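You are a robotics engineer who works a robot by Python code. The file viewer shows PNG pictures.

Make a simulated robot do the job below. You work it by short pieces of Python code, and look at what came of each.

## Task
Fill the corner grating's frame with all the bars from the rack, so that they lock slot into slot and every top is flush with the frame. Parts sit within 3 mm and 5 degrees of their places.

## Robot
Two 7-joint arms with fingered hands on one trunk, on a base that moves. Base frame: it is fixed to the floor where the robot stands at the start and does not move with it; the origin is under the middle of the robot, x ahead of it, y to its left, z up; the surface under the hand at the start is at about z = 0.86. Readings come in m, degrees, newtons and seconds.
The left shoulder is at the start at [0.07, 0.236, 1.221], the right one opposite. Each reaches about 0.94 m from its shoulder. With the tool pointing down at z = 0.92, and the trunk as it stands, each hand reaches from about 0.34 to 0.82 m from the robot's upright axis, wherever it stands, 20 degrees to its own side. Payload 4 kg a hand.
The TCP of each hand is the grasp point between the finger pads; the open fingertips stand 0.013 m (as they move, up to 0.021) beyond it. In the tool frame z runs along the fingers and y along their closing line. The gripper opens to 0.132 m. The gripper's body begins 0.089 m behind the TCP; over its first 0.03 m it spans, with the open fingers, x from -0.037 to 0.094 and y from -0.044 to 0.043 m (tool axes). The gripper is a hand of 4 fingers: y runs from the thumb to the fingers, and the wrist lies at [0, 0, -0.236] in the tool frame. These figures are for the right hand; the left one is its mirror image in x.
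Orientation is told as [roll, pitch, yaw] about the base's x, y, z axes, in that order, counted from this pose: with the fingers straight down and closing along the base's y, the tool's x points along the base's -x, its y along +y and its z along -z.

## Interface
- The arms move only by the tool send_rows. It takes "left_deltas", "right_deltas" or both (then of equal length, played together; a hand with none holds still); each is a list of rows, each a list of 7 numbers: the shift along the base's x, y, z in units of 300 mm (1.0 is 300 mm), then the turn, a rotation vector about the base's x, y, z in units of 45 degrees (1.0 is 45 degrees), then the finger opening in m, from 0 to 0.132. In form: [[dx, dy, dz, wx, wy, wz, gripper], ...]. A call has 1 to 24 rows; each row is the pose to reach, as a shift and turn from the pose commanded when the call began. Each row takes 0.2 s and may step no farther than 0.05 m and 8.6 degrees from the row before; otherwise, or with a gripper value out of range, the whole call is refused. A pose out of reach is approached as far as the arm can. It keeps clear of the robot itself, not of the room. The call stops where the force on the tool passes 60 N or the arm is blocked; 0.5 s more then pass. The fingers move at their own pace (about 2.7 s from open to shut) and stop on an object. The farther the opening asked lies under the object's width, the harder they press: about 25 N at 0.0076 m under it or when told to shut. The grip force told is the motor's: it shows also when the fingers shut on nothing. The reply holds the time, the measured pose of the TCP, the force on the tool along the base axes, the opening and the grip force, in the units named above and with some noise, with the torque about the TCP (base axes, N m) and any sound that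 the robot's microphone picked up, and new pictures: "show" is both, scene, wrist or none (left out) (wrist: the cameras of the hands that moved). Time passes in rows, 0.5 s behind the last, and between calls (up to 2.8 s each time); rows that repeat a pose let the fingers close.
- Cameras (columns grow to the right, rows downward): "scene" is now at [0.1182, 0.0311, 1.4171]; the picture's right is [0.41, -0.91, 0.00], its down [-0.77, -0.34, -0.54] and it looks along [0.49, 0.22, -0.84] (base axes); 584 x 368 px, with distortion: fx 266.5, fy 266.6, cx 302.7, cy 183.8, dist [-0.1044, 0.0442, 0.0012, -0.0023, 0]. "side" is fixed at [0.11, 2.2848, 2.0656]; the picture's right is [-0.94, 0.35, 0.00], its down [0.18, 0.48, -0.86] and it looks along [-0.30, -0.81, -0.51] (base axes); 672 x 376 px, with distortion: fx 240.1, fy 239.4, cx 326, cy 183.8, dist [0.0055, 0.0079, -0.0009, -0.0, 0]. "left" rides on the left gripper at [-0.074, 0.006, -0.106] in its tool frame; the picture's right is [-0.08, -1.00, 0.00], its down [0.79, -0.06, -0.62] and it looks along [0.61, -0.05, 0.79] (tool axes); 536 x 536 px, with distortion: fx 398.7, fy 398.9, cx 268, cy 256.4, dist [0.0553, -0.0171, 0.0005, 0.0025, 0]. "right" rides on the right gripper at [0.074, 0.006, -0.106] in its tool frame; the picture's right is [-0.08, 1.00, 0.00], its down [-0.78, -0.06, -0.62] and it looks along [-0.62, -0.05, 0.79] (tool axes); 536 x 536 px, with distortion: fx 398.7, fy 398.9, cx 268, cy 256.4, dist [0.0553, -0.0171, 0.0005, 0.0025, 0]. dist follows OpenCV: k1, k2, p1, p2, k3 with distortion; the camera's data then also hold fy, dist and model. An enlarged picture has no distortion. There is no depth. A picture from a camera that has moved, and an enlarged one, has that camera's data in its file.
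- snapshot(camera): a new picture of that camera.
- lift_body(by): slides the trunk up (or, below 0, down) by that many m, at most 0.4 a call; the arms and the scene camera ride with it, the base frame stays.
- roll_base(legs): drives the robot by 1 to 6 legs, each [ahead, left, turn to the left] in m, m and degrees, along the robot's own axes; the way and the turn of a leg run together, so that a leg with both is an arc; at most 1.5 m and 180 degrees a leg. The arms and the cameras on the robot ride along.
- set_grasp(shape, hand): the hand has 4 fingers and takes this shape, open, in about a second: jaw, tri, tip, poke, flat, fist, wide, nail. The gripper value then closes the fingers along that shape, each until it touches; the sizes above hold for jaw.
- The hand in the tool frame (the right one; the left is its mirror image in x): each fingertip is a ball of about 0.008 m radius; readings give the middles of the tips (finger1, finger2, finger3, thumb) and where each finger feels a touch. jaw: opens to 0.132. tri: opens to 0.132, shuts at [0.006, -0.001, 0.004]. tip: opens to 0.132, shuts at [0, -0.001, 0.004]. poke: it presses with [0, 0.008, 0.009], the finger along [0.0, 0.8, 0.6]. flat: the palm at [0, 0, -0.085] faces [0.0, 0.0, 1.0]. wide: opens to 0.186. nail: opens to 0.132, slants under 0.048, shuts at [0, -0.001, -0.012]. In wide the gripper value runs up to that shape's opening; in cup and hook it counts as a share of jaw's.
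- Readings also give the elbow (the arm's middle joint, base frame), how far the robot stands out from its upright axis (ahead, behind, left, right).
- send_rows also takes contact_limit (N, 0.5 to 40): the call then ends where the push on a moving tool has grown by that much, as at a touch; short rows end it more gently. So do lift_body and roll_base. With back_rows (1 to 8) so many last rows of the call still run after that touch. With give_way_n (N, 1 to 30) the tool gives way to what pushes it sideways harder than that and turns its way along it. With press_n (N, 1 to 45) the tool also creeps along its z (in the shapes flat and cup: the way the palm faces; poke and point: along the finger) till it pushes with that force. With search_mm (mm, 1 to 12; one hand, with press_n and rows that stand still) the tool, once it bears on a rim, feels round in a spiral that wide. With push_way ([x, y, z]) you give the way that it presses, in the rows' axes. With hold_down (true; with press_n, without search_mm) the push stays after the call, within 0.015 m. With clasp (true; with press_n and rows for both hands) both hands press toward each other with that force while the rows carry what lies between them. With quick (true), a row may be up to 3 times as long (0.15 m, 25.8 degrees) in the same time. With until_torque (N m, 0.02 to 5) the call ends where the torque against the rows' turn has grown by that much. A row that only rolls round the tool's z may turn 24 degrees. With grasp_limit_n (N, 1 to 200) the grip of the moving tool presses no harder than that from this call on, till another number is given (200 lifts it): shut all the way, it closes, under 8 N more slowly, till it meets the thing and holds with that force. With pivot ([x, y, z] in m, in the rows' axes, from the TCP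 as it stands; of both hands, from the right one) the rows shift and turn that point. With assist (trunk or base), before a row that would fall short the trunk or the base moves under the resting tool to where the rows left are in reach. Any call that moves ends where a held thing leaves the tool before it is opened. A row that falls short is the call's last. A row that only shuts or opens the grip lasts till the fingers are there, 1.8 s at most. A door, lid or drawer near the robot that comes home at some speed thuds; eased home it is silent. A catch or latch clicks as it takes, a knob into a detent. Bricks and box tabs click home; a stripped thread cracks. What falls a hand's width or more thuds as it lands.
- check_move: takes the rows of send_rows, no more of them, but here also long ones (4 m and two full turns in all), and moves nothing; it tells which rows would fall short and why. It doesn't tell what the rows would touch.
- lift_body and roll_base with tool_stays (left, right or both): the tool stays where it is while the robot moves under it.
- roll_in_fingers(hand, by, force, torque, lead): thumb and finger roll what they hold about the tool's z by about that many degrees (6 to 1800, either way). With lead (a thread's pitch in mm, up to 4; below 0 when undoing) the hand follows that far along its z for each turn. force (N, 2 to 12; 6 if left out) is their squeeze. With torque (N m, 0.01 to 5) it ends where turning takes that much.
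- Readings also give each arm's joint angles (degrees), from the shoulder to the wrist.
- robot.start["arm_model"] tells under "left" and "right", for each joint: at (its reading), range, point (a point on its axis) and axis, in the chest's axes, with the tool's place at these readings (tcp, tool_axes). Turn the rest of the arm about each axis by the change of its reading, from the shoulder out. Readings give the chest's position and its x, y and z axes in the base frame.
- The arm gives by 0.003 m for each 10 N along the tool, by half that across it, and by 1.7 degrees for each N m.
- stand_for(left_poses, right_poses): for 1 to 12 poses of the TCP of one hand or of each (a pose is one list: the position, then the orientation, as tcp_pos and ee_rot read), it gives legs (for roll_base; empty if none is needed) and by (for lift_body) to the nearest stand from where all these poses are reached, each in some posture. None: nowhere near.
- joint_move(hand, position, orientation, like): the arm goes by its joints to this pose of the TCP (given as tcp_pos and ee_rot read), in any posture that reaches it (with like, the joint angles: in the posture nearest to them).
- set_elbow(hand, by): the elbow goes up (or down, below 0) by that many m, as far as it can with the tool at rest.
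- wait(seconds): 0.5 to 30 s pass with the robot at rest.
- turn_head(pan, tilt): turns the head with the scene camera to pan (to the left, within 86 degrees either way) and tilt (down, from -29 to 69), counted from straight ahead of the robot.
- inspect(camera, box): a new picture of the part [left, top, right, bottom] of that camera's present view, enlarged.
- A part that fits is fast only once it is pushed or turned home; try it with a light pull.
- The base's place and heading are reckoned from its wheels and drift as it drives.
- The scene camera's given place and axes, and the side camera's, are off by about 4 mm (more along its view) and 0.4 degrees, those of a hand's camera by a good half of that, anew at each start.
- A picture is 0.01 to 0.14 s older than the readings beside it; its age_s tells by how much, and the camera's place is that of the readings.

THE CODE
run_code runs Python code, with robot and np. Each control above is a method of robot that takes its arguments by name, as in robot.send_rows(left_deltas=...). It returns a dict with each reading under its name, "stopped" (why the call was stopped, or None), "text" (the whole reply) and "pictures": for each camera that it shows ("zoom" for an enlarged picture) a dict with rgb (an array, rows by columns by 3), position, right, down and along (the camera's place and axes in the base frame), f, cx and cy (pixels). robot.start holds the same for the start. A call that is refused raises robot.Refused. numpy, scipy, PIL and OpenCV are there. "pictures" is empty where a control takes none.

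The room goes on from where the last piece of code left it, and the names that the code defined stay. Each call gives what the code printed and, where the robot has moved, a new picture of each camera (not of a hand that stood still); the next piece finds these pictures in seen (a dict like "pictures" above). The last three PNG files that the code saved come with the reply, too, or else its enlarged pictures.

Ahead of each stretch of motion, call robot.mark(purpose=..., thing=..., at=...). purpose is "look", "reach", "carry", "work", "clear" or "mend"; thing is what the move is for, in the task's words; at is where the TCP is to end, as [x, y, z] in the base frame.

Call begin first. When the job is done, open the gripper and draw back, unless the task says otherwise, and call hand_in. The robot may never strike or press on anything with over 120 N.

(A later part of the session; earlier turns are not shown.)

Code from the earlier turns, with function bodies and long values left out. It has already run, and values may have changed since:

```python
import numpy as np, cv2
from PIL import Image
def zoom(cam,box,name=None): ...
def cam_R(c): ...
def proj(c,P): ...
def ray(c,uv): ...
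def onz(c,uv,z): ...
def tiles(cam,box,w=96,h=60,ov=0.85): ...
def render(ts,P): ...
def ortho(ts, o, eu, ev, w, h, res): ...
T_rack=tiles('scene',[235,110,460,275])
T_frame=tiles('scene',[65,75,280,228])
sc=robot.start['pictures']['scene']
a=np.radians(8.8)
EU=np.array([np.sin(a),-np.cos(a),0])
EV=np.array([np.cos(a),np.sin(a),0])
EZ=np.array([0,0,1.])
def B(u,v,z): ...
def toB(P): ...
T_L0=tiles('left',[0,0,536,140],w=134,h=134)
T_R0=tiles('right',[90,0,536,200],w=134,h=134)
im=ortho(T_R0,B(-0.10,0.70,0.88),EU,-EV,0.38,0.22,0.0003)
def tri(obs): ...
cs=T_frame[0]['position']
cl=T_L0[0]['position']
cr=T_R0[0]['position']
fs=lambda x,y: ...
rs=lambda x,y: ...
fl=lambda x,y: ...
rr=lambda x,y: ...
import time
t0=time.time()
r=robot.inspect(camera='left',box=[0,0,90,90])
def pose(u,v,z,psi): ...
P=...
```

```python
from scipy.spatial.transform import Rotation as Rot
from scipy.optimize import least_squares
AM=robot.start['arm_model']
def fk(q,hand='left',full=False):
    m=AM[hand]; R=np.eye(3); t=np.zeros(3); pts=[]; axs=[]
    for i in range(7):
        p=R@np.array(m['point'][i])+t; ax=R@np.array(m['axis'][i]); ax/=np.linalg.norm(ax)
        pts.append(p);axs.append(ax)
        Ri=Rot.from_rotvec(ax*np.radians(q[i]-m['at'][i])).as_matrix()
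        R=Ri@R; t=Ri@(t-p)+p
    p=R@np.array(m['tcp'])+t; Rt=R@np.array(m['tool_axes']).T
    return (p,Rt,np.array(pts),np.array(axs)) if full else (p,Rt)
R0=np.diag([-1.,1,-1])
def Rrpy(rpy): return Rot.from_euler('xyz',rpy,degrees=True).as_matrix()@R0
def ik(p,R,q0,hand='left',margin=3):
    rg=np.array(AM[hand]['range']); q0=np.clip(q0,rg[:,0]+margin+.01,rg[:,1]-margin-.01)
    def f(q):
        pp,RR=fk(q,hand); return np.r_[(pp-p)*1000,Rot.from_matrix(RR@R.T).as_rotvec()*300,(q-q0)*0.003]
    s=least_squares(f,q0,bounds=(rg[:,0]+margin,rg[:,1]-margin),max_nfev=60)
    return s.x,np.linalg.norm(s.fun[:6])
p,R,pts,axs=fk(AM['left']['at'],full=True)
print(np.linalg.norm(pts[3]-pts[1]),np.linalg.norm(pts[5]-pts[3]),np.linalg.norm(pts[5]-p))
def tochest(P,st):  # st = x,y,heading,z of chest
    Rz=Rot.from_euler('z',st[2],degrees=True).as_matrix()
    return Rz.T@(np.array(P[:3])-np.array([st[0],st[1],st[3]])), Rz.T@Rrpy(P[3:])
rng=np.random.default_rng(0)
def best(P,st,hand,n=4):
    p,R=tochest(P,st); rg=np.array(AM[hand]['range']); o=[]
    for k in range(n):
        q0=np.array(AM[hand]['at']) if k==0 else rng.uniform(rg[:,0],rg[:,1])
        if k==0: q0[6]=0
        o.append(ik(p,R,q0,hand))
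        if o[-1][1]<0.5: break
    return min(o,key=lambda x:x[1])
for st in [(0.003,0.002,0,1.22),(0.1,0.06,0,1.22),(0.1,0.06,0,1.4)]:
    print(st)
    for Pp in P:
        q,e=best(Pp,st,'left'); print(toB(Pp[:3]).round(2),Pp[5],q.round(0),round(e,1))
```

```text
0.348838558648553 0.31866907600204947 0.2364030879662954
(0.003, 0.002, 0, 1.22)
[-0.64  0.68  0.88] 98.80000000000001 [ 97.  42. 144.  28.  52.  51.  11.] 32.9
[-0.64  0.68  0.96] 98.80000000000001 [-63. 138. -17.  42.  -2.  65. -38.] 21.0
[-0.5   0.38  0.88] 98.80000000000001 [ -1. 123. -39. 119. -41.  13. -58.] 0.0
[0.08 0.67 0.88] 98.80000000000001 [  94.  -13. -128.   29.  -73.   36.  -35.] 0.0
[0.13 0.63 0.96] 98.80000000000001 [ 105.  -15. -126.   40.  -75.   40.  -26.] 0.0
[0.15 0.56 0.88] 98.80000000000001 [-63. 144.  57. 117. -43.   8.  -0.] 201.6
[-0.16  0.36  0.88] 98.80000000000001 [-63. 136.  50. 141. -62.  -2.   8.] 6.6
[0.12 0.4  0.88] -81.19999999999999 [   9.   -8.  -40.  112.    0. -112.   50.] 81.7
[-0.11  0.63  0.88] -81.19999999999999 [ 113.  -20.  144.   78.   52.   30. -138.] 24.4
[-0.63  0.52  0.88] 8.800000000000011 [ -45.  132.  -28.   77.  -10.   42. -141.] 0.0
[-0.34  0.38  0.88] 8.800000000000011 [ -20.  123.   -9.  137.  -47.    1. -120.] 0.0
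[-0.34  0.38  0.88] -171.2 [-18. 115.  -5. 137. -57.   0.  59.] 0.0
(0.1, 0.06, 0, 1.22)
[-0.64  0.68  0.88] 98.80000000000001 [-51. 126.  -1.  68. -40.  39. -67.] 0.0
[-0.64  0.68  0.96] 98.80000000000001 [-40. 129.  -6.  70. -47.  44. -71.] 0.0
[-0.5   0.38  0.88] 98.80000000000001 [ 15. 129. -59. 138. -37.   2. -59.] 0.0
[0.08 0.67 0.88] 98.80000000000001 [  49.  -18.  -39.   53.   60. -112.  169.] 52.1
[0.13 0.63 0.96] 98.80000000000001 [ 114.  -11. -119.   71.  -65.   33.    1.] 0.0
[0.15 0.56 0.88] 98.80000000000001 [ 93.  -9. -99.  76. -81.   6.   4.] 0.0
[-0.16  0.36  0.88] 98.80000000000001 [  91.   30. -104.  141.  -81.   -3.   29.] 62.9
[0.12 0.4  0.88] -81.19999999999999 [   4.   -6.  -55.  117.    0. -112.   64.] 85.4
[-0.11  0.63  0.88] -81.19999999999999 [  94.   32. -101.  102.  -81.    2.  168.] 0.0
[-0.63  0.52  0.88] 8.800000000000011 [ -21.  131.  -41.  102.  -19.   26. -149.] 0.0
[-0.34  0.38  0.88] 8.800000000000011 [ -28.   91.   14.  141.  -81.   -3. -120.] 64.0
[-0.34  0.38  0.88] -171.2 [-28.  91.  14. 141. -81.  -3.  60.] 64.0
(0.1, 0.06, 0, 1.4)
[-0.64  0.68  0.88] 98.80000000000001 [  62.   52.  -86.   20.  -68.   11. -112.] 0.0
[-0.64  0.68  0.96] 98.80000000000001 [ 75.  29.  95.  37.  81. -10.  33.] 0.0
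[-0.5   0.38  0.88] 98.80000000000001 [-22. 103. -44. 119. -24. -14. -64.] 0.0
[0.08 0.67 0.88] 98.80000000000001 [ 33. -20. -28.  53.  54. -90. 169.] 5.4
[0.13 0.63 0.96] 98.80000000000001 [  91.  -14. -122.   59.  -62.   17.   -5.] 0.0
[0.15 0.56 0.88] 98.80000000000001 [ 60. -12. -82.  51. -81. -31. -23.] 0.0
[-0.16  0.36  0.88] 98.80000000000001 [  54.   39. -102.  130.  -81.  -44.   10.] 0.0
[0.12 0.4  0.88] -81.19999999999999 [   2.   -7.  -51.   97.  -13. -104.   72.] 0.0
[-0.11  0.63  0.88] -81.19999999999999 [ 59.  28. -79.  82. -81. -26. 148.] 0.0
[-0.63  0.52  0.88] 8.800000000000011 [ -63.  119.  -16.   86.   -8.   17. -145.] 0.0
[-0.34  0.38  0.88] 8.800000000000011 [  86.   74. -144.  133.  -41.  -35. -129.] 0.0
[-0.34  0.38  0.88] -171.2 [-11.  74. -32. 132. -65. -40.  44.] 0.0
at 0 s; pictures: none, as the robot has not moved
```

```python
def rotv(ax,ang,V):
    c=np.cos(ang)[:,None];s=np.sin(ang)[:,None]
    return V*c+np.cross(ax,V)*s+ax*(V@ax)[:,None]*(1-c)
m=AM['right'];PT=np.array(m['point']);AX=np.array(m['axis']);AX/=np.linalg.norm(AX,axis=1)[:,None];AT=np.array(m['at']);RG=np.array(m['range'])
def sample(N):
    Q=np.c_[rng.uniform(20,170,N),rng.uniform(-23,80,N),rng.uniform(-147,0,N),rng.uniform(2,144,N)]
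    W=np.tile(PT[5],(N,1)); E=np.tile(PT[3],(N,1))
    for i in (3,2,1,0):
        an=np.radians(Q[:,i]-AT[i]); W=rotv(AX[i],an,W-PT[i])+PT[i]
        if i<3: E=rotv(AX[i],an,E-PT[i])+PT[i]
    D=np.tile([0,0,-1.],(N,1))
    for i in (0,1,2,3): D=rotv(AX[i],-np.radians(Q[:,i]-AT[i]),D)
    # solve q5,q6
    a5,a6,a7=AX[4],AX[5],AX[6]
    tilt=np.degrees(np.arccos(np.clip(D@(-a5),-1,1)))
    e1=a7-(a7@a5)*a5;e1/=np.linalg.norm(e1);e2=np.cross(a5,e1)
    az=np.degrees(np.arctan2(D@e2,D@e1))+AT[4]; az=(az+180)%360-180
    flip=np.abs(az)>90; q5=np.where(flip,(az+360)%360-180,az); q6=np.where(flip,-tilt,tilt)
    mg=np.min(np.c_[Q-RG[:4,0],RG[:4,1]-Q,84-np.abs(q5),115-np.abs(q6),(Q[:,3]-20)],axis=1)
    return np.c_[Q,q5,q6],W,E,mg
print(np.degrees(np.arccos(AX[6]@-AX[4])))
VX=0.015; lo=np.array([-0.1,-0.95,-0.45]); shp=(60,90,45); G=np.full(shp,-30.)
for it in range(12):
    Q,W,E,mg=sample(1000000); I=np.round((W-lo)/VX).astype(int); ok=np.all((I>=0)&(I<shp),1)&(mg>-30)
    np.maximum.at(G,tuple(I[ok].T),mg[ok])
from scipy.ndimage import map_coordinates
U0,V0=-0.657,0.348
Ln=lambda n:0.036*n+0.016
RACK={'b2':(1,'L',1),'c8':(1,'R',1),'c4':(2,'L',1),'b6':(2,'R',-1),'b3':(3,'L',-1),'c7':(3,'R',1),'b1':(4,'L',1),'c9':(4,'R',1),'c3':(5,'L',-1),'b7':(5,'R',1),'c6':(6,'L',1),'b4':(6,'R',1),'c1':(7,'L',-1),'b9':(7,'R',1),'b5':(8,'L',-1),'c5':(8,'R',1),'c2':(9,'L',-1),'b8':(9,'R',1)}
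pts=[]
for k,(row,side,d) in RACK.items():
    n=int(k[1]);L=Ln(n)
    pk=(-0.203+L/2 if side=='L' else 0.231-L/2,0.359+0.0386*(row-1))
    pl=(U0+L/2,V0+0.036*(10-n)) if k[0]=='b' else (U0+0.036*(10-n),V0+L/2)
    for z in (0.875,0.94): pts+= [B(*pk,z+0.236),B(*pl,z+0.236)]
pts=np.array(pts)
def score(st,hand):
    Rz=Rot.from_euler('z',st[2],degrees=True).as_matrix(); W=(pts-np.array([st[0],st[1],st[3]]))@Rz
    if hand=='left': W=W*[1,-1,1]
    return map_coordinates(G,((W-lo)/VX).T,order=1,cval=-30)
for hand in('left','right'):
    res=[]
    for u in np.arange(-0.7,0.2,0.025):
      for v in np.arange(0,0.21,0.025):
        for th in range(-40,60,10):
          for z in (1.22,1.27,1.32,1.37,1.42):
            b=B(u,v,0);res.append((score((b[0],b[1],8.8+th,z),hand).min(),u,v,th,z))
    res=np.array(res)
    for vm in (0.05,0.1,0.15,0.2):
        r_=res[res[:,2]<=vm+1e-6]; print(hand,vm,r_[np.argsort(-r_[:,0])[:3]].round(3).tolist())
```

```text
37.04079119846052
left 0.05 [[-30.0, -0.6, 0.025, 20.0, 1.32], [-30.0, -0.6, 0.05, -40.0, 1.22], [-30.0, -0.6, 0.025, -20.0, 1.32]]
left 0.1 [[-30.0, -0.625, 0.1, -10.0, 1.22], [-30.0, -0.625, 0.1, -10.0, 1.37], [-30.0, -0.625, 0.1, 0.0, 1.22]]
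left 0.15 [[-30.0, -0.625, 0.15, 10.0, 1.42], [-30.0, -0.625, 0.15, 20.0, 1.42], [-30.0, -0.625, 0.15, -30.0, 1.27]]
left 0.2 [[-30.0, 0.0, 0.175, 10.0, 1.37], [-30.0, -0.6, 0.025, 20.0, 1.32], [-30.0, -0.6, 0.0, 10.0, 1.42]]
right 0.05 [[-30.0, -0.575, 0.05, 0.0, 1.42], [-30.0, -0.575, 0.025, 50.0, 1.42], [-30.0, -0.575, 0.05, -10.0, 1.27]]
right 0.1 [[-30.0, -0.6, 0.05, 0.0, 1.32], [-30.0, -0.6, 0.025, 30.0, 1.42], [-30.0, -0.6, 0.05, -20.0, 1.22]]
right 0.15 [[-30.0, -0.625, 0.15, -10.0, 1.37], [-30.0, -0.625, 0.15, -10.0, 1.42], [-30.0, -0.625, 0.15, 0.0, 1.42]]
right 0.2 [[-30.0, -0.625, 0.2, -40.0, 1.22], [-30.0, -0.625, 0.2, -30.0, 1.37], [-30.0, -0.625, 0.175, -40.0, 1.27]]
at 0 s; pictures: none, as the robot has not moved
```

```python
def fkv(Q):
    N=len(Q);W=np.tile(np.array(m['tcp']),(N,1));D=np.tile(np.array(m['tool_axes'][2]),(N,1));X=np.tile(np.array(m['tool_axes'][0]),(N,1));E=np.tile(PT[3],(N,1))
    for i in range(Q.shape[1]-1,-1,-1):
        an=np.radians(Q[:,i]-AT[i]);W=rotv(AX[i],an,W-PT[i])+PT[i];D=rotv(AX[i],an,D);X=rotv(AX[i],an,X)
        if i<3:E=rotv(AX[i],an,E-PT[i])+PT[i]
    return W,D,X,E
a5,a6,a7=AX[4],AX[5],AX[6]
s_=np.sign(np.degrees(np.arccos(rotv(a6,np.array([0.1]),a7[None])[0]@-a5))-37.04);print(s_)
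def sample(N):
    Q=np.c_[rng.uniform(0,170,N),rng.uniform(-23,85,N),rng.uniform(-147,0,N),rng.uniform(2,144,N)]
    D=np.tile([0,0,-1.],(N,1))
    for i in (0,1,2,3): D=rotv(AX[i],-np.radians(Q[:,i]-AT[i]),D)
    tilt=np.degrees(np.arccos(np.clip(D@(-a5),-1,1)))
    e1=a7-(a7@a5)*a5;e1/=np.linalg.norm(e1);e2=np.cross(a5,e1)
    az=np.degrees(np.arctan2(D@e2,D@e1))+AT[4]; az=(az+180)%360-180
    flip=np.abs(az)>90; q5=np.where(flip,(az+360)%360-180,az); q6=AT[5]+s_*(np.where(flip,-tilt,tilt)-37.04)
    Q=np.c_[Q,q5,q6]; mg=np.min(np.c_[Q-RG[:6,0],RG[:6,1]-Q,Q[:,3]-15],axis=1); k=mg>-15; Q=Q[k];mg=mg[k]
    W,D,X,E=fkv(Q); return Q,W,D,X,E,mg
lo=np.array([-0.1,-0.95,-0.70]); shp=(62,90,45); G=np.full(shp,-15.)
for it in range(14):
    Q,W,D,X,E,mg=sample(1000000); I=np.round((W-lo)/VX).astype(int); ok=np.all((I>=0)&(I<shp),1)
    np.maximum.at(G,tuple(I[ok].T),mg[ok])
print(len(Q),D[:,2].max())
pts[:,2]-=0.236
def score(st,hand):
    Rz=Rot.from_euler('z',st[2],degrees=True).as_matrix(); W=(pts-np.array([st[0],st[1],st[3]]))@Rz
    if hand=='left': W=W*[1,-1,1]
    return map_coordinates(G,((W-lo)/VX).T,order=1,cval=-15)
for hand in('left','right'):
    res=[]
    for u in np.arange(-0.7,0.2,0.025):
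      for v in np.arange(0,0.21,0.025):
        for th in range(-40,60,10):
          for z in (1.22,1.27,1.32,1.37,1.42):
            b=B(u,v,0);res.append((score((b[0],b[1],8.8+th,z),hand).min(),u,v,th,z))
    res=np.array(res)
    for vm in (0.05,0.1,0.15,0.2):
        r_=res[res[:,2]<=vm+1e-6]; print(hand,vm,r_[np.argsort(-r_[:,0])[:3]].round(3).tolist())
import matplotlib; matplotlib.use('Agg'); import matplotlib.pyplot as plt
fig,ax=plt.subplots(1,3,figsize=(15,4.2))
for a_,dz in zip(ax,(-0.34,-0.44,-0.54)):
    k=int(round((dz-lo[2])/VX)); im=a_.imshow(G[:,:,k],origin='lower',extent=[lo[1],lo[1]+VX*shp[1],lo[0],lo[0]+VX*shp[0]],vmin=-10,vmax=30,cmap='RdYlGn');a_.invert_xaxis();a_.set_title(str(dz));a_.grid()
plt.colorbar(im);plt.tight_layout();plt.savefig('a.png',dpi=80)
```

```text
-1.0
489110 -1.0000100992679095
left 0.05 [[-15.0, -0.075, 0.05, -10.0, 1.42], [-15.0, -0.7, 0.0, -20.0, 1.22], [-15.0, -0.7, 0.0, -20.0, 1.27]]
left 0.1 [[-15.0, -0.075, 0.05, -10.0, 1.42], [-15.0, -0.575, 0.05, 0.0, 1.22], [-15.0, -0.575, 0.05, 0.0, 1.37]]
left 0.15 [[-14.266, 0.025, 0.15, 10.0, 1.42], [-15.0, -0.075, 0.05, -10.0, 1.42], [-15.0, -0.575, 0.05, 10.0, 1.27]]
left 0.2 [[-14.266, 0.025, 0.15, 10.0, 1.42], [-14.637, 0.0, 0.175, 10.0, 1.42], [-15.0, -0.075, 0.05, -10.0, 1.42]]
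right 0.05 [[-15.0, -0.6, 0.05, -40.0, 1.32], [-15.0, -0.6, 0.05, -10.0, 1.37], [-15.0, -0.6, 0.05, 0.0, 1.22]]
right 0.1 [[-15.0, 0.175, 0.1, -20.0, 1.37], [-15.0, 0.175, 0.1, -20.0, 1.42], [-15.0, 0.175, 0.1, -10.0, 1.42]]
right 0.15 [[-15.0, -0.55, 0.125, -10.0, 1.37], [-15.0, -0.6, 0.05, 10.0, 1.32], [-15.0, -0.6, 0.05, 10.0, 1.42]]
right 0.2 [[-14.769, -0.6, 0.2, -20.0, 1.37], [-14.835, -0.575, 0.2, -20.0, 1.42], [-14.836, -0.575, 0.2, -20.0, 1.37]]
Traceback (most recent call last):
  File "code10", line 39, in <module>
    import matplotlib; matplotlib.use('Agg'); import matplotlib.pyplot as plt
    ^^^^^^^^^^^^^^^^^
ModuleNotFoundError: No module named 'matplotlib'
at 0 s; pictures: none, as the robot has not moved
```

```python
def sample(N,r1,r2,r3):
    Q=np.c_[rng.uniform(*r1,N),rng.uniform(*r2,N),rng.uniform(*r3,N),rng.uniform(2,144,N)]
    D=np.tile([0,0,-1.],(N,1))
    for i in (0,1,2,3): D=rotv(AX[i],-np.radians(Q[:,i]-AT[i]),D)
    tilt=np.degrees(np.arccos(np.clip(D@(-a5),-1,1)))
    e1=a7-(a7@a5)*a5;e1/=np.linalg.norm(e1);e2=np.cross(a5,e1)
    az=np.degrees(np.arctan2(D@e2,D@e1))+AT[4]; az=(az+180)%360-180
    flip=np.abs(az)>90; q5=np.where(flip,(az+360)%360-180,az); q6=AT[5]+s_*(np.where(flip,-tilt,tilt)-37.04)
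    Q=np.c_[Q,q5,q6]; mg=np.min(np.c_[Q-RG[:6,0],RG[:6,1]-Q,Q[:,3]-12],axis=1); k=mg>0; Q=Q[k];mg=mg[k]
    W,D,X,E=fkv(Q); return Q,W,D,X,E,mg
fam={'A':((-66,170),(-23,90),(-147,0)),'B':((-66,170),(90,147),(-147,147)),'C':((-66,170),(-23,90),(0,147))}
GS={};ims=[]
from scipy.ndimage import grey_closing
for k_,r_ in fam.items():
    G=np.full(shp,-5.)
    for it in range(25):
        Q,W,D,X,E,mg=sample(1000000,*r_); I=np.round((W-lo)/VX).astype(int); ok=np.all((I>=0)&(I<shp),1)
        np.maximum.at(G,tuple(I[ok].T),mg[ok])
    G=grey_closing(G,size=(2,2,2));GS[k_]=G; row=[]
    for dz in (-0.32,-0.44,-0.56):
        k=int(round((dz-lo[2])/VX)); im=cv2.applyColorMap(np.clip((G[::-1,::-1,k]+5)/40*255,0,255).astype(np.uint8),cv2.COLORMAP_JET)[...,::-1]
        im=cv2.resize(im,None,fx=4,fy=4,interpolation=cv2.INTER_NEAREST).copy()
        for x in np.arange(0,0.81,0.2): y=int((shp[0]-0.5-(x-lo[0])/VX)*4); im[y]=255
        for yy in np.arange(-0.8,0.31,0.2): x=int((shp[1]-0.5-(yy-lo[1])/VX)*4); im[:,x]=255 if abs(yy)>0.01 else 0
        row.append(im)
    ims.append(np.hstack(row))
Image.fromarray(np.vstack(ims)).save('a.png')
```

```text
at 0 s; pictures: a.png
```

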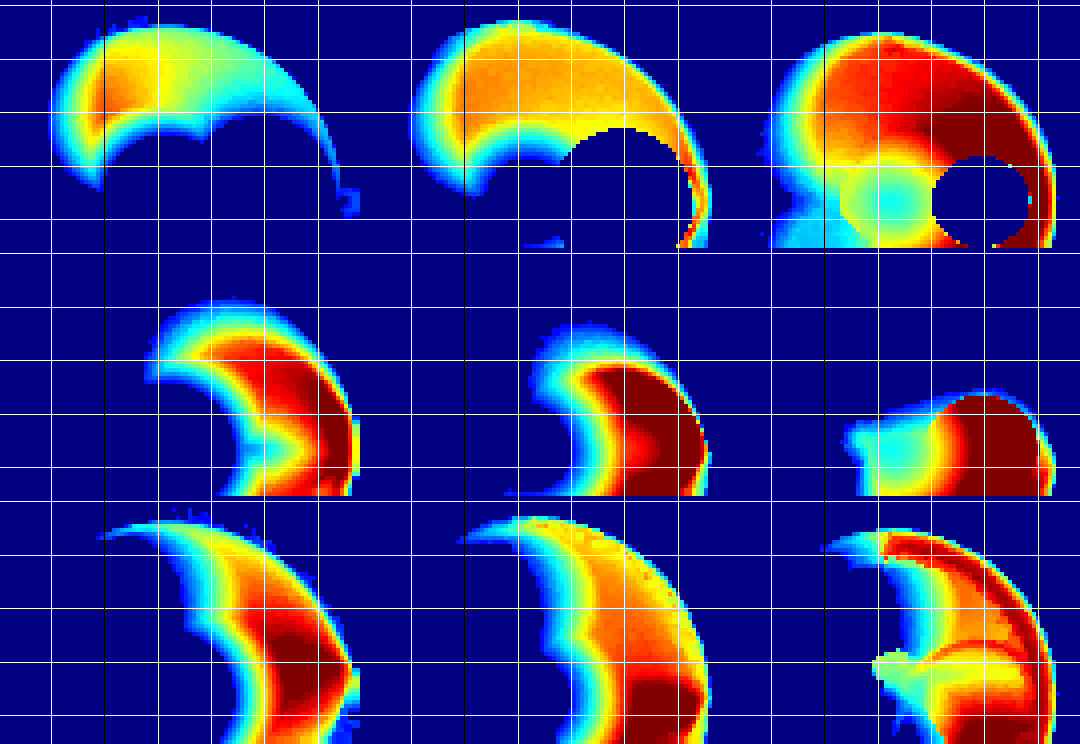

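```python
G=GS['A'].copy()
for it in range(40):
    Q,W,D,X,E,mg=sample(1000000,(-10,150),(-23,80),(-147,0)); I=np.round((W-lo)/VX).astype(int); ok=np.all((I>=0)&(I<shp),1)
    np.maximum.at(G,tuple(I[ok].T),mg[ok])
G=grey_closing(G,size=(2,2,2))
names=[f'{k}{w}{z}' for k in RACK for z in 'LH' for w in ('pick','place')]
res=[]
for u in np.arange(-0.7,-0.3,0.02):
  for v in np.arange(0,0.25,0.02):
    for th in range(-20,50,5):
      for z in (1.34,1.38,1.42,1.45):
        b=B(u,v,0);res.append((score((b[0],b[1],8.8+th,z),'right').min(),u,v,th,z))
res=np.array(res)
for vm in (0.04,0.08,0.12,0.16,0.25):
    r_=res[res[:,2]<=vm+1e-6]; r_=r_[np.argsort(-r_[:,0])[:3]]; print(vm,r_.round(3).tolist())
    b=B(r_[0,1],r_[0,2],0); s=score((b[0],b[1],8.8+r_[0,3],r_[0,4]),'right'); print([(names[i],round(s[i])) for i in np.argsort(s)[:10]])
```

```text
0.04 [[-5.0, -0.62, 0.0, 5.0, 1.34], [-5.0, -0.62, 0.0, 5.0, 1.42], [-5.0, -0.62, 0.0, 5.0, 1.45]]
[('b2pickH', -5), ('c5pickH', -5), ('b4pickH', -5), ('b4pickL', -5), ('b9pickL', -5), ('b8pickH', -5), ('b8pickL', -5), ('c5pickL', -5), ('c8pickH', -5), ('b9pickH', -5)]
0.08 [[-5.0, -0.5, 0.06, 5.0, 1.45], [-5.0, -0.62, 0.04, 15.0, 1.45], [-5.0, -0.62, 0.04, -10.0, 1.34]]
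[('c8pickH', -5), ('b1placeL', -4), ('c5pickL', -3), ('b8pickL', -1), ('b6pickH', 2), ('b1placeH', 5), ('b2placeL', 9), ('b2placeH', 10), ('b8pickH', 14), ('b3placeL', 15)]
0.12 [[-3.962, -0.54, 0.12, -5.0, 1.45], [-4.488, -0.52, 0.12, -5.0, 1.45], [-4.84, -0.54, 0.1, -5.0, 1.42]]
[('c5pickL', -4), ('b8pickL', -3), ('b1placeL', 2), ('b1placeH', 2), ('b2placeL', 8), ('b2placeH', 9), ('c5pickH', 10), ('c8pickH', 12), ('b8pickH', 12), ('c9placeH', 14)]
0.16 [[-1.836, -0.54, 0.16, -10.0, 1.45], [-3.499, -0.58, 0.16, -15.0, 1.34], [-3.517, -0.56, 0.16, -10.0, 1.42]]
[('b1placeH', -2), ('b1placeL', -1), ('c5pickL', 5), ('b2placeL', 6), ('b8pickL', 6), ('b2placeH', 7), ('c9placeH', 10), ('c9placeL', 11), ('b3placeL', 11), ('b3placeH', 11)]
0.25 [[4.693, -0.58, 0.24, -15.0, 1.45], [3.465, -0.56, 0.18, -10.0, 1.45], [3.407, -0.58, 0.22, -15.0, 1.45]]
[('c8pickH', 5), ('b1placeH', 7), ('b1placeL', 8), ('c1placeH', 8), ('c2placeH', 10), ('c9placeH', 10), ('b2placeH', 11), ('b2placeL', 12), ('c9placeL', 12), ('c3placeH', 12)]
at 0 s; pictures: none, as the robot has not moved
```

```python
keys=list(RACK)
ZS=(1.30,1.33,1.36,1.39,1.42,1.45)
res=[];SS=[]
for u in np.arange(-0.7,-0.3,0.02):
  for v in np.arange(0,0.21,0.02):
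    for th in range(-20,30,5):
        b=B(u,v,0);s=np.array([score((b[0],b[1],8.8+th,z),'right').reshape(18,4).min(1) for z in ZS])
        res.append((u,v,th));SS.append(s)
res=np.array(res);SS=np.array(SS)
for vm in (0.08,0.12,0.16,0.2):
    ok=res[:,1]<=vm+1e-6
    s=np.where(ok,SS.max(1).min(1),-99);i=s.argmax();print('any height',vm,res[i].round(2),s[i].round(1),[(k,ZS[SS[i,:,j].argmax()],round(SS[i,:,j].max())) for j,k in enumerate(keys) if SS[i,:,j].max()<14])
    for ex in (['b1','b2','b3'],['b1','b2','b3','b5','b4']):
        idx=[j for j,k in enumerate(keys) if k not in ex]
        s=np.where(ok[:,None],SS[:,:,idx].min(2),-99);i,iz=np.unravel_index(s.argmax(),s.shape);print('  without',ex,res[i].round(2),ZS[iz],s[i,iz].round(1),[(k,round(SS[i,iz,j])) for j,k in enumerate(keys) if SS[i,iz,j]<15])
    for nm,idx in (('left',[j for j,k in enumerate(keys) if RACK[k][1]=='L']),('right',[j for j,k in enumerate(keys) if RACK[k][1]=='R'])):
        s=np.where(ok[:,None],SS[:,:,idx].min(2),-99);i,iz=np.unravel_index(s.argmax(),s.shape);print('  ',nm,res[i].round(2),ZS[iz],s[i,iz].round(1))
z=zoom('scene',[350,270,450,334],'a.png');z=zoom('scene',[60,170,190,250],'b.png')
```

```text
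any height 0.08 [-0.5   0.02  5.  ] 1.6 [('b2', 1.36, 7), ('c8', 1.45, 6), ('b1', 1.3, 2), ('c5', 1.3, 2), ('b8', 1.3, 2)]
  without ['b1', 'b2', 'b3'] [-0.48  0.08 -5.  ] 1.39 3.9 [('b2', -5), ('c8', 5), ('b3', 1), ('b1', -5), ('c9', 4), ('b4', 8), ('b5', 13), ('c5', 13), ('b8', 10)]
  without ['b1', 'b2', 'b3', 'b5', 'b4'] [-0.48  0.08 -5.  ] 1.39 3.9 [('b2', -5), ('c8', 5), ('b3', 1), ('b1', -5), ('c9', 4), ('b4', 8), ('b5', 13), ('c5', 13), ('b8', 10)]
   left [-0.64  0.08  0.  ] 1.45 17.7
   right [-0.48  0.08 -5.  ] 1.39 3.9
any height 0.12 [-0.56  0.12 -5.  ] 7.9 [('b2', 1.39, 12), ('b1', 1.3, 8), ('c5', 1.3, 12)]
  without ['b1', 'b2', 'b3'] [-0.5   0.12 -5.  ] 1.45 7.4 [('b2', 2), ('c8', 7), ('b3', 8), ('b1', -5), ('c9', 8), ('b4', 13), ('c5', 13), ('b8', 10)]
  without ['b1', 'b2', 'b3', 'b5', 'b4'] [-0.5   0.12 -5.  ] 1.45 7.4 [('b2', 2), ('c8', 7), ('b3', 8), ('b1', -5), ('c9', 8), ('b4', 13), ('c5', 13), ('b8', 10)]
   left [-0.68  0.12 -5.  ] 1.45 18.8
   right [-0.5   0.12 -5.  ] 1.45 7.4
any height 0.16 [ -0.58   0.16 -10.  ] 8.4 [('b2', 1.39, 12), ('b1', 1.3, 8), ('c1', 1.45, 14), ('c5', 1.3, 12), ('b8', 1.33, 13)]
  without ['b1', 'b2', 'b3'] [-0.5   0.12 -5.  ] 1.45 7.4 [('b2', 2), ('c8', 7), ('b3', 8), ('b1', -5), ('c9', 8), ('b4', 13), ('c5', 13), ('b8', 10)]
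  without ['b1', 'b2', 'b3', 'b5', 'b4'] [-0.5   0.12 -5.  ] 1.45 7.4 [('b2', 2), ('c8', 7), ('b3', 8), ('b1', -5), ('c9', 8), ('b4', 13), ('c5', 13), ('b8', 10)]
   left [ -0.7    0.14 -10.  ] 1.45 19.3
   right [-0.5   0.12 -5.  ] 1.45 7.4
any height 0.2 [ -0.58   0.18 -10.  ] 9.9 [('b2', 1.42, 14), ('c8', 1.45, 10), ('b1', 1.3, 10), ('c1', 1.45, 11), ('c5', 1.36, 14), ('c2', 1.45, 14)]
  without ['b1', 'b2', 'b3'] [-0.5   0.12 -5.  ] 1.45 7.4 [('b2', 2), ('c8', 7), ('b3', 8), ('b1', -5), ('c9', 8), ('b4', 13), ('c5', 13), ('b8', 10)]
  without ['b1', 'b2', 'b3', 'b5', 'b4'] [-0.5   0.12 -5.  ] 1.45 7.4 [('b2', 2), ('c8', 7), ('b3', 8), ('b1', -5), ('c9', 8), ('b4', 13), ('c5', 13), ('b8', 10)]
   left [ -0.7    0.14 -10.  ] 1.45 19.3
   right [ -0.56   0.18 -15.  ] 1.39 7.9
at 0 s; pictures: a.png, b.png
```

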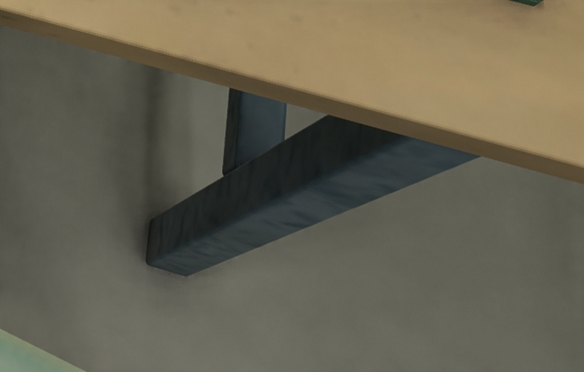

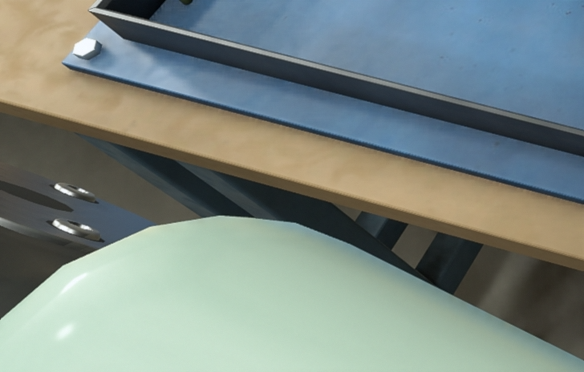

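```python
zb=z
for px in [(325,202),(430,285),(75,132),(225,215),(180,163)]:
    d=toB(ray(zb,[px])[0]); c_=toB(cs); t=(0.335-c_[1])/d[1]; print(px,(c_+t*d).round(3))
za=zoom('scene',[350,270,450,334]); print(toB(onz(za,[[147,263],[186,276],[149,221]],0.0)).round(3))
def legok(u,v): return min(np.hypot(u-0.285,v-0.335),np.hypot(u+0.745,v-0.335))>0.335
for hand,ur in (('left',np.arange(-0.3,0.15,0.02)),('right',np.arange(-0.7,-0.3,0.02))):
  res=[];SS=[]
  for u in ur:
    for v in np.arange(0,0.21,0.02):
      if not legok(u,v): continue
      for th in range(-30,30,5):
        b=B(u,v,0);s=np.array([score((b[0],b[1],8.8+th,z),hand).reshape(18,4).min(1) for z in ZS])
        res.append((u,v,th));SS.append(s)
  res=np.array(res);SS=np.array(SS)
  for vm in (0.12,0.16,0.2):
    ok=res[:,1]<=vm+1e-6
    s=np.where(ok,SS.max(1).min(1),-99);i=s.argmax();print(hand,'any height',vm,res[i].round(2),s[i].round(1),[(k,ZS[SS[i,:,j].argmax()],round(SS[i,:,j].max())) for j,k in enumerate(keys) if SS[i,:,j].max()<14])
    for nm,idx in (('all',list(range(18))),('no b1-3',[j for j,k in enumerate(keys) if k not in('b1','b2','b3')]),('left',[j for j,k in enumerate(keys) if RACK[k][1]=='L']),('right',[j for j,k in enumerate(keys) if RACK[k][1]=='R'])):
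        s=np.where(ok[:,None],SS[:,:,idx].min(2),-99);i,iz=np.unravel_index(s.argmax(),s.shape);print('  ',nm,res[i].round(2),ZS[iz],s[i,iz].round(1),[(k,round(SS[i,iz,j])) for j,k in enumerate(keys) if SS[i,iz,j]<12])
```

```text
(325, 202) [-0.658  0.335  0.648]
(430, 285) [-0.658  0.335  0.479]
(75, 132) [-0.888  0.335  0.65 ]
(225, 215) [-0.843  0.335  0.522]
(180, 163) [-0.793  0.335  0.645]
[[0.292 0.348 0.   ]
 [0.327 0.347 0.   ]
 [0.289 0.383 0.   ]]
left any height 0.12 [0.02 0.1  0.  ] 6.9 [('b2', 1.42, 10), ('b6', 1.45, 14), ('b1', 1.3, 7), ('b4', 1.3, 11), ('b9', 1.45, 14), ('c5', 1.36, 9), ('b8', 1.42, 12)]
   all [-0.02  0.12  0.  ] 1.45 2.2 [('c8', 11), ('b6', 9), ('b1', 7), ('b4', 5), ('c5', 2), ('b8', 7)]
   no b1-3 [ 0.06  0.04 -5.  ] 1.45 13.4 [('b2', -5), ('b3', -3), ('b1', -5)]
   left [ -0.28   0.   -25.  ] 1.45 20.9 [('c8', 1), ('b6', -5), ('c7', -5), ('c9', 2), ('b7', -5), ('b4', -5), ('b9', -5), ('c5', -5), ('b8', -5)]
   right [ 0.06  0.04 -5.  ] 1.45 13.4 [('b2', -5), ('b3', -3), ('b1', -5)]
left any height 0.16 [0.02 0.1  0.  ] 6.9 [('b2', 1.42, 10), ('b6', 1.45, 14), ('b1', 1.3, 7), ('b4', 1.3, 11), ('b9', 1.45, 14), ('c5', 1.36, 9), ('b8', 1.42, 12)]
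   all [-0.02  0.12  0.  ] 1.45 2.2 [('c8', 11), ('b6', 9), ('b1', 7), ('b4', 5), ('c5', 2), ('b8', 7)]
   no b1-3 [ 0.06  0.04 -5.  ] 1.45 13.4 [('b2', -5), ('b3', -3), ('b1', -5)]
   left [ -0.28   0.   -25.  ] 1.45 20.9 [('c8', 1), ('b6', -5), ('c7', -5), ('c9', 2), ('b7', -5), ('b4', -5), ('b9', -5), ('c5', -5), ('b8', -5)]
   right [ 0.06  0.04 -5.  ] 1.45 13.4 [('b2', -5), ('b3', -3), ('b1', -5)]
left any height 0.2 [0.02 0.1  0.  ] 6.9 [('b2', 1.42, 10), ('b6', 1.45, 14), ('b1', 1.3, 7), ('b4', 1.3, 11), ('b9', 1.45, 14), ('c5', 1.36, 9), ('b8', 1.42, 12)]
   all [-0.02  0.12  0.  ] 1.45 2.2 [('c8', 11), ('b6', 9), ('b1', 7), ('b4', 5), ('c5', 2), ('b8', 7)]
   no b1-3 [ 0.06  0.04 -5.  ] 1.45 13.4 [('b2', -5), ('b3', -3), ('b1', -5)]
   left [ -0.28   0.   -25.  ] 1.45 20.9 [('c8', 1), ('b6', -5), ('c7', -5), ('c9', 2), ('b7', -5), ('b4', -5), ('b9', -5), ('c5', -5), ('b8', -5)]
   right [ 0.06  0.04 -5.  ] 1.45 13.4 [('b2', -5), ('b3', -3), ('b1', -5)]
right any height 0.12 [-0.5   0.02  5.  ] 1.6 [('b2', 1.36, 7), ('c8', 1.45, 6), ('b1', 1.3, 2), ('c5', 1.3, 2), ('b8', 1.3, 2)]
   all [-0.5   0.06  5.  ] 1.45 -5.0 [('b2', 9), ('c8', -5), ('b6', 2), ('b1', -4), ('c5', -3), ('b8', -1)]
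   no b1-3 [-0.48  0.12 -5.  ] 1.45 5.6 [('b2', -5), ('c8', 6), ('b3', 5), ('b1', -5), ('c9', 6), ('b4', 10)]
   left [-0.6   0.02  5.  ] 1.42 13.1 [('c8', -2), ('b4', -5), ('b9', -4), ('c5', -5), ('b8', -5)]
   right [-0.48  0.12 -5.  ] 1.45 5.6 [('b2', -5), ('c8', 6), ('b3', 5), ('b1', -5), ('c9', 6), ('b4', 10)]
right any height 0.16 [-0.5   0.02  5.  ] 1.6 [('b2', 1.36, 7), ('c8', 1.45, 6), ('b1', 1.3, 2), ('c5', 1.3, 2), ('b8', 1.3, 2)]
   all [-0.5   0.06  5.  ] 1.45 -5.0 [('b2', 9), ('c8', -5), ('b6', 2), ('b1', -4), ('c5', -3), ('b8', -1)]
   no b1-3 [-0.48  0.12 -5.  ] 1.45 5.6 [('b2', -5), ('c8', 6), ('b3', 5), ('b1', -5), ('c9', 6), ('b4', 10)]
   left [-0.6   0.02  5.  ] 1.42 13.1 [('c8', -2), ('b4', -5), ('b9', -4), ('c5', -5), ('b8', -5)]
   right [-0.48  0.12 -5.  ] 1.45 5.6 [('b2', -5), ('c8', 6), ('b3', 5), ('b1', -5), ('c9', 6), ('b4', 10)]
right any height 0.2 [-0.5   0.02  5.  ] 1.6 [('b2', 1.36, 7), ('c8', 1.45, 6), ('b1', 1.3, 2), ('c5', 1.3, 2), ('b8', 1.3, 2)]
   all [-0.5   0.06  5.  ] 1.45 -5.0 [('b2', 9), ('c8', -5), ('b6', 2), ('b1', -4), ('c5', -3), ('b8', -1)]
   no b1-3 [-0.48  0.12 -5.  ] 1.45 5.6 [('b2', -5), ('c8', 6), ('b3', 5), ('b1', -5), ('c9', 6), ('b4', 10)]
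   left [-0.6   0.02  5.  ] 1.42 13.1 [('c8', -2), ('b4', -5), ('b9', -4), ('c5', -5), ('b8', -5)]
   right [-0.48  0.12 -5.  ] 1.45 5.6 [('b2', -5), ('c8', 6), ('b3', 5), ('b1', -5), ('c9', 6), ('b4', 10)]
at 0 s; pictures: 059_zoom.png
```

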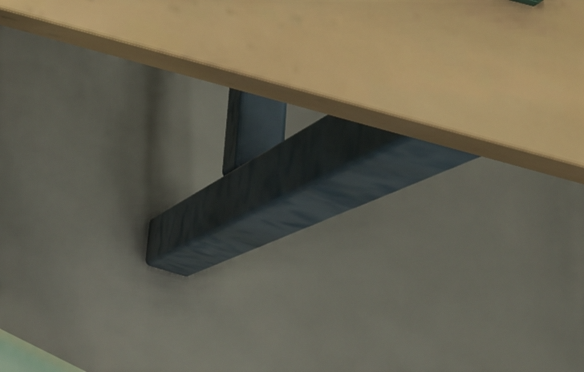

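```python
from scipy.optimize import minimize
mL=AM['left'];PTL=np.array(mL['point']);AXL=np.array(mL['axis']);AXL/=np.linalg.norm(AXL,axis=1)[:,None];ATL=np.array(mL['at'])
def rodr(a,t):
    K=np.array([[0,-a[2],a[1]],[a[2],0,-a[0]],[-a[1],a[0],0]]);return np.eye(3)+np.sin(t)*K+(1-np.cos(t))*K@K
def fkl(q):
    R=np.eye(3);t=np.zeros(3);P_=np.zeros((7,3));A_=np.zeros((7,3))
    for i in range(7):
        p=R@PTL[i]+t;ax=R@AXL[i];P_[i]=p;A_[i]=ax;Ri=rodr(ax,np.radians(q[i]-ATL[i]));R=Ri@R;t=Ri@(t-p)+p
    return R@np.array(mL['tcp'])+t,R@np.array(mL['tool_axes']).T,P_,A_
def ikm(p,R,q0=(85,15,-95,80,-55,0,0),free7=True):
    def ce(x):
        pp,RR,_,_=fkl(x[:7]);e=Rot.from_matrix(RR@R.T).as_rotvec()
        return np.r_[(pp-p)*200,(RR[:,2]-R[:,2])[:2]*50] if free7 else np.r_[(pp-p)*200,e*50]
    def ci(x): return np.r_[x[:6]-RG[:6,0]-x[7],RG[:6,1]-x[:6]-x[7],x[3]-12-x[7]]
    s=minimize(lambda x:-x[7]*0.1,np.r_[q0,0.],constraints=[{'type':'eq','fun':ce},{'type':'ineq','fun':ci}],method='SLSQP',options=dict(maxiter=80,ftol=1e-4))
    ok=np.abs(ce(s.x)).max()<0.1
    return s.x[:7],(s.x[7] if ok else -20)
def barpts(k):
    row,side,d=RACK[k];n=int(k[1]);L=Ln(n)
    pk=(-0.203+L/2 if side=='L' else 0.231-L/2,0.359+0.0386*(row-1))
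    pl=(U0+L/2,V0+0.036*(10-n)) if k[0]=='b' else (U0+0.036*(10-n),V0+L/2)
    return pk,pl
def evalst(u,v,th,z,ks=keys):
    b=B(u,v,0);st=(b[0],b[1],8.8+th,z);out={}
    for k in ks:
        o=[]
        for pt in barpts(k):
            for zz in (0.872,0.93):
                p,R=tochest(pose(*pt,zz,98.8),st);q,mg=ikm(p,R);o.append(round(mg))
        out[k]=o
    return out
t0=time.time()
ks=['b1','b2','b3','b4','b6','b8','b9','c1','c5','c8','c9']
for st in [(0.02,0.1,0,1.45),(0.02,0.1,0,1.38),(0.0,0.11,-3,1.42),(0.03,0.08,-5,1.42)]:
    print(st,evalst(*st,ks=ks),time.time()-t0)
```

```text
(0.02, 0.1, 0, 1.45) {'b1': [30, 26, -20, -20], 'b2': [24, 15, -3, 15], 'b3': [28, 25, 24, 30], 'b4': [9, 10, 36, 30], 'b6': [16, 14, 38, 32], 'b8': [2, 10, -142, -57], 'b9': [20, 21, -141, -143], 'c1': [30, 27, -157, -494], 'c5': [-4, 4, 40, -17], 'c8': [18, 16, 38, 32], 'c9': [23, 23, 37, 32]} 4.264719247817993
(0.02, 0.1, 0, 1.38) {'b1': [25, 21, -20, -3], 'b2': [13, 4, 17, 23], 'b3': [23, 16, 29, 23], 'b4': [10, 11, 29, 23], 'b6': [14, 13, 30, 21], 'b8': [11, 14, -185, -127], 'b9': [21, 22, -127, -140], 'c1': [27, 24, -155, -158], 'c5': [5, 9, -191, -167], 'c8': [16, 15, 30, -293], 'c9': [22, 22, 30, 23]} 7.79679274559021
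(0.0, 0.11, -3, 1.42) {'b1': [27, 22, 0, 13], 'b2': [18, 8, 25, 27], 'b3': [26, 18, 33, 28], 'b4': [10, 11, 34, 0], 'b6': [14, 13, -465, -143], 'b8': [11, 15, -825, -116], 'b9': [22, 22, -496, -572], 'c1': [28, 26, -93, -132], 'c5': [4, 9, -144, -133], 'c8': [16, 14, -268, -306], 'c9': [23, 22, -171, -1708]} 11.422405242919922
(0.03, 0.08, -5, 1.42) {'b1': [29, 25, -20, -20], 'b2': [19, 10, 2, 14], 'b3': [27, 20, 26, 28], 'b4': [16, 17, -38, 28], 'b6': [20, 19, -1539, -1607], 'b8': [16, 20, -2023, -20], 'b9': [26, 26, -1685, -20], 'c1': [29, 26, -105, -124], 'c5': [11, 15, -119, -175], 'c8': [22, 21, -20, -1705], 'c9': [26, 25, -1028, -8570]} 16.697452068328857
at 0 s; pictures: none, as the robot has not moved
```

```python
def ik_sweep(p,R):
    bst=(None,-20);q=np.array([85.,15,-95,80,-55,0,0])
    for seq in ([-95,-105,-115,-125,-135],[-85,-75,-65,-55,-45,-35]):
        q=np.array([85.,15,-95,70,-55,0,0])
        for q3 in seq:
            q[2]=q3
            for it in range(25):
                pp,RR,P_,A_=fkl(q);e=np.r_[p-pp,0.3*np.cross(RR[:,2],R[:,2])[:2]]
                if np.abs(e).max()<2e-4:break
                J=np.r_[np.cross(A_,pp-P_).T,0.3*A_.T[:2]][:,[0,1,3,4,5]]
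                d=np.degrees(J.T@np.linalg.solve(J@J.T+1e-5*np.eye(5),e));d*=min(1,15/np.abs(d).max());q[[0,1,3,4,5]]+=d;q[3]=max(q[3],11)
            if np.abs(e).max()<2e-4:
                mg=min(np.r_[q[:6]-RG[:6,0],RG[:6,1]-q[:6],q[3]-12])
                if mg>bst[1]:bst=(q.copy(),mg)
    return bst
def evalst(u,v,th,z,ks=keys):
    b=B(u,v,0);st=(b[0],b[1],8.8+th,z);out={}
    for k in ks:
        out[k]=[round(ik_sweep(*tochest(pose(*pt,zz,98.8),st))[1]) for pt in barpts(k) for zz in (0.872,0.925)]
    return out
ks=['b1','b2','b4','b8','c1','c5','c8']
for st in [(0.0,0.11,-5,1.42),(0.0,0.11,-8.8,1.42),(0.0,0.12,-8.8,1.40),(0.01,0.12,-8.8,1.43)]:
    print(st,evalst(*st,ks=ks))
S0=robot.start
def chk_mirror(st4,seq):
    u,v,th,z=st4;b=B(u,v,0);st=(b[0],b[1],8.8+th,z);rows=[]
    for (uu,vv,zz) in seq:
        p,R=tochest(pose(uu,vv,zz,0),st);p=p*[1,-1,1]+np.array(S0['chest position'])
        rows.append(list((p-np.array(S0['right_tcp_pos']))/0.3)+[0,0,0,0.02])
    return robot.check_move(right_deltas=rows)['text']
seq=[]
for k in ['b1','c5']:
    pk,pl=barpts(k);seq+=[(*pk,0.93),(*pk,0.872),(*pk,0.93),(*pl,0.93),(*pl,0.872),(*pl,0.93)]
print(chk_mirror((0.0,0.12,-8.8,1.41),seq))
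```

```text
(0.0, 0.11, -5, 1.42) {'b1': [25, 22, -20, 12], 'b2': [17, 8, 26, 26], 'b4': [12, 12, 33, 28], 'b8': [15, 18, 40, 33], 'c1': [27, 22, 20, 11], 'c5': [10, 12, 39, 33], 'c8': [14, 12, 37, 29]}
(0.0, 0.11, -8.8, 1.42) {'b1': [26, 20, 10, 20], 'b2': [15, 6, 31, 28], 'b4': [15, 17, 36, 29], 'b8': [21, 22, 39, 32], 'c1': [27, 22, 18, 10], 'c5': [16, 17, 38, 32], 'c8': [17, 14, 41, 38]}
(0.0, 0.12, -8.8, 1.4) {'b1': [23, 15, 18, 23], 'b2': [11, 2, 32, 25], 'b4': [16, 17, 33, 25], 'b8': [22, 22, 35, 29], 'c1': [25, 22, 14, 6], 'c5': [16, 18, 34, 28], 'c8': [15, 12, 39, 43]}
(0.01, 0.12, -8.8, 1.43) {'b1': [27, 19, 6, 18], 'b2': [16, 7, 30, 29], 'b4': [17, 18, 38, 31], 'b8': [23, 22, 40, 34], 'c1': [29, 23, 19, 11], 'c5': [17, 19, 40, 33], 'c8': [18, 15, 43, 41]}
every row is in reach
right fingertips at the last pose, as now bent (base frame): [[0.227, -0.446, 0.737], [0.25, -0.446, 0.737], [0.273, -0.446, 0.737], [0.25, -0.595, 0.738]]
at 0 s; pictures: scene, side
```

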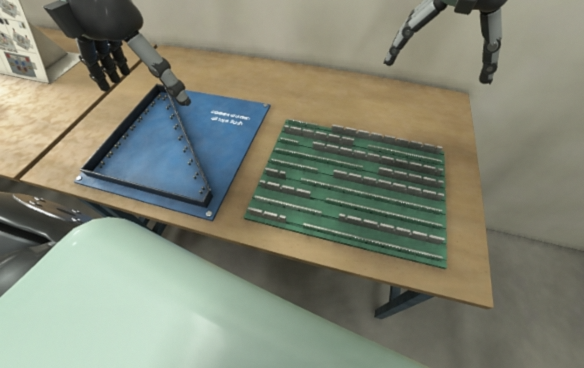

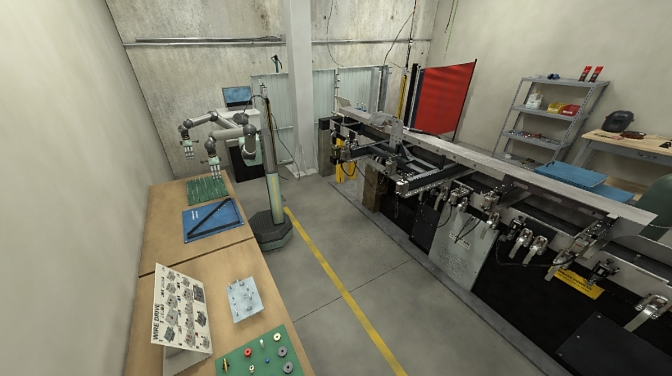

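```python
for st in [(-0.02,0.11,-8.8,1.43),(-0.03,0.10,-12,1.43),(-0.04,0.10,-15,1.43),(-0.02,0.115,-12,1.44),(-0.05,0.11,-18,1.44)]:
    e=evalst(*st,ks=ks);print(st,min(min(v) for v in e.values()),e)
```

```text
(-0.02, 0.11, -8.8, 1.43) 9 {'b1': [26, 21, 12, 23], 'b2': [18, 9, 32, 29], 'b4': [13, 13, 37, 30], 'b8': [17, 20, 37, 31], 'c1': [28, 23, 19, 10], 'c5': [12, 13, 37, 30], 'c8': [14, 12, 42, 37]}
(-0.03, 0.1, -12, 1.43) 9 {'b1': [27, 21, 18, 27], 'b2': [18, 9, 34, 30], 'b4': [15, 15, 38, 31], 'b8': [19, 21, 37, 30], 'c1': [28, 23, 18, 10], 'c5': [13, 15, 36, 30], 'c8': [16, 13, 44, 47]}
(-0.04, 0.1, -15, 1.43) 8 {'b1': [28, 20, 23, 30], 'b2': [17, 8, 36, 31], 'b4': [16, 18, 41, 32], 'b8': [22, 22, 35, 28], 'c1': [29, 23, 17, 8], 'c5': [16, 18, 34, 28], 'c8': [17, 15, 49, 47]}
(-0.02, 0.115, -12, 1.44) 9 {'b1': [29, 20, 19, 29], 'b2': [18, 9, 36, 32], 'b4': [16, 17, 41, 33], 'b8': [22, 22, 38, 31], 'c1': [30, 24, 19, 10], 'c5': [16, 18, 37, 30], 'c8': [17, 14, 47, 48]}
(-0.05, 0.11, -18, 1.44) 8 {'b1': [27, 19, 32, 32], 'b2': [18, 8, 41, 33], 'b4': [18, 20, 46, 47], 'b8': [24, 22, 34, 27], 'c1': [30, 24, 17, 8], 'c5': [19, 21, 33, 26], 'c8': [17, 15, 53, 46]}
at 0 s; pictures: none, as the robot has not moved
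```

```python
import pickle
from scipy.ndimage import gaussian_filter1d, gaussian_filter
def mosaic(ts,fm=None):
    fm=fm or np.median([t['f'] for t in ts])
    x0=min(-t['cx']/t['f'] for t in ts);x1=max((t['rgb'].shape[1]-t['cx'])/t['f'] for t in ts)
    y0=min(-t['cy']/t['f'] for t in ts);y1=max((t['rgb'].shape[0]-t['cy'])/t['f'] for t in ts)
    W_,H_=int((x1-x0)*fm),int((y1-y0)*fm);cx,cy=-x0*fm,-y0*fm
    acc=np.zeros((H_,W_,3),np.float32);Wt=np.zeros((H_,W_),np.float32)
    for t in ts:
        s=t['f']/fm;M=np.array([[s,0,t['cx']-s*cx],[0,s,t['cy']-s*cy]]);h,w=t['rgb'].shape[:2]
        ww=np.clip(np.minimum.outer(np.minimum(np.arange(h),h-1-np.arange(h)),np.minimum(np.arange(w),w-1-np.arange(w)))/10,0,1).astype(np.float32)
        im=cv2.warpAffine(t['rgb'].astype(np.float32),M,(W_,H_),flags=cv2.INTER_CUBIC|cv2.WARP_INVERSE_MAP)
        ww=cv2.warpAffine(ww,M,(W_,H_),flags=cv2.INTER_LINEAR|cv2.WARP_INVERSE_MAP);acc+=im*ww[...,None];Wt+=ww
    pos=np.array([t['position'] for t in ts]);Rs=Rot.from_matrix([cam_R(t) for t in ts]);R=Rs.mean().as_matrix()
    return dict(rgb=np.clip(acc/np.maximum(Wt,1e-6)[...,None],0,255).astype(np.uint8),valid=Wt>0.05,f=fm,cx=cx,cy=cy,position=pos.mean(0),right=R[0],down=R[1],along=R[2],spread=(pos.std(0).max(),np.degrees((Rs*Rs.mean().inv()).magnitude()).max()))
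VS0=mosaic(T_rack+T_frame);VL0=mosaic(T_L0);VR0=mosaic(T_R0)
def cam_adj(c,d):
    # d: translation (camera axes, m) and rotation vector (camera axes, rad)
    R=cam_R(c);o=dict(c);o['position']=np.array(c['position'])+np.array(d[:3])@R;R2=Rot.from_rotvec(d[3:]).as_matrix().T@R
    o['right'],o['down'],o['along']=R2;return o
def Tm(u,v,z,yaw):
    # local a,b,c axes -> base
    an=a+np.radians(yaw);T=np.eye(4);T[:3,0]=[np.sin(an),-np.cos(an),0];T[:3,1]=[np.cos(an),np.sin(an),0];T[:3,3]=B(u,v,z);return T
def ap(T,P): return np.asarray(P)@T[:3,:3].T+T[:3,3]
D=dict(p=.036,W=.3496,S=.0295,T=.004,H=.030,ch=.002,aL=.013,aR=-.001,ps=.0058,ph=.010,pl0=-.024,pl1=.380,
       tb=.005,tc=.004,hb=.030,hc=.020,le=.0352,se=.0168,sw=.0048,sc=.0015,sd=.010,rp=.0385,RL=.434)
def poly(D,off,c):
    W,S=D['W'],D['S'];k=off*np.tan(np.pi/8)
    return np.array([[-off,-off,c],[W+off,-off,c],[W+off,S+k,c],[S+k,W+off,c],[-off,W+off,c]])
def pins(D):
    o=[]
    for n in range(1,10):
        for aa in (D['aL'],n*D['p']+D['aR']):
            for s in(-1,1): o.append([aa,(10-n)*D['p']+s*D['ps'],D['ph']])
    return np.array(o)
def draw(c,segs=(),pts=(),box=None,scale=1.0,name=None,col=(255,0,0)):
    im=c['rgb'];x0=y0=0
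    if box is not None:
        x0,y0,x1,y1=[int(b) for b in box];x0=max(x0,0);y0=max(y0,0);im=im[y0:y1,x0:x1]
    im=cv2.resize(im,None,fx=scale,fy=scale,interpolation=cv2.INTER_CUBIC if scale>1 else cv2.INTER_AREA).copy()
    f=lambda P:tuple(np.clip((((proj(c,P)-[x0,y0]+.5)*scale-.5)*16),-1e6,1e6).astype(int).tolist())
    for s in segs:
        if min((np.array(s[:2])-c['position'])@c['along'])>0.01: cv2.line(im,f(s[0]),f(s[1]),col,1,cv2.LINE_AA,4)
    for p_ in pts:
        if (p_-c['position'])@c['along']>0.01: cv2.circle(im,f(p_),20,(255,0,255),-1,cv2.LINE_AA,4)
    if name: Image.fromarray(im).save(name)
    return im
def ring(P): return [(P[i],P[(i+1)%len(P)]) for i in range(len(P))]
# close-ups for the small dimensions
im1=ortho([VL0],B(-0.37,0.405,0.886),EU,-EV,0.075,0.07,0.0001)
im2=ortho([VR0],B(0.165,0.68,0.880),EU,-EV,0.075,0.07,0.0001)
Image.fromarray(np.hstack([im1,im2])).save('a.png')
I,J=np.meshgrid(np.arange(1400),np.arange(330))
im3=render([VS0],B(0.10,0.669,0.886)+I[...,None]*.0001*EU-J[...,None]*.0001*EZ)
im4=render([VS0],B(0.10,0.631,0.876)+I[...,None]*.0001*EU-J[...,None]*.0001*EZ)
Image.fromarray(np.vstack([im3,im4])).save('b.png')
```

```text
at 0 s; pictures: a.png, b.png
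```

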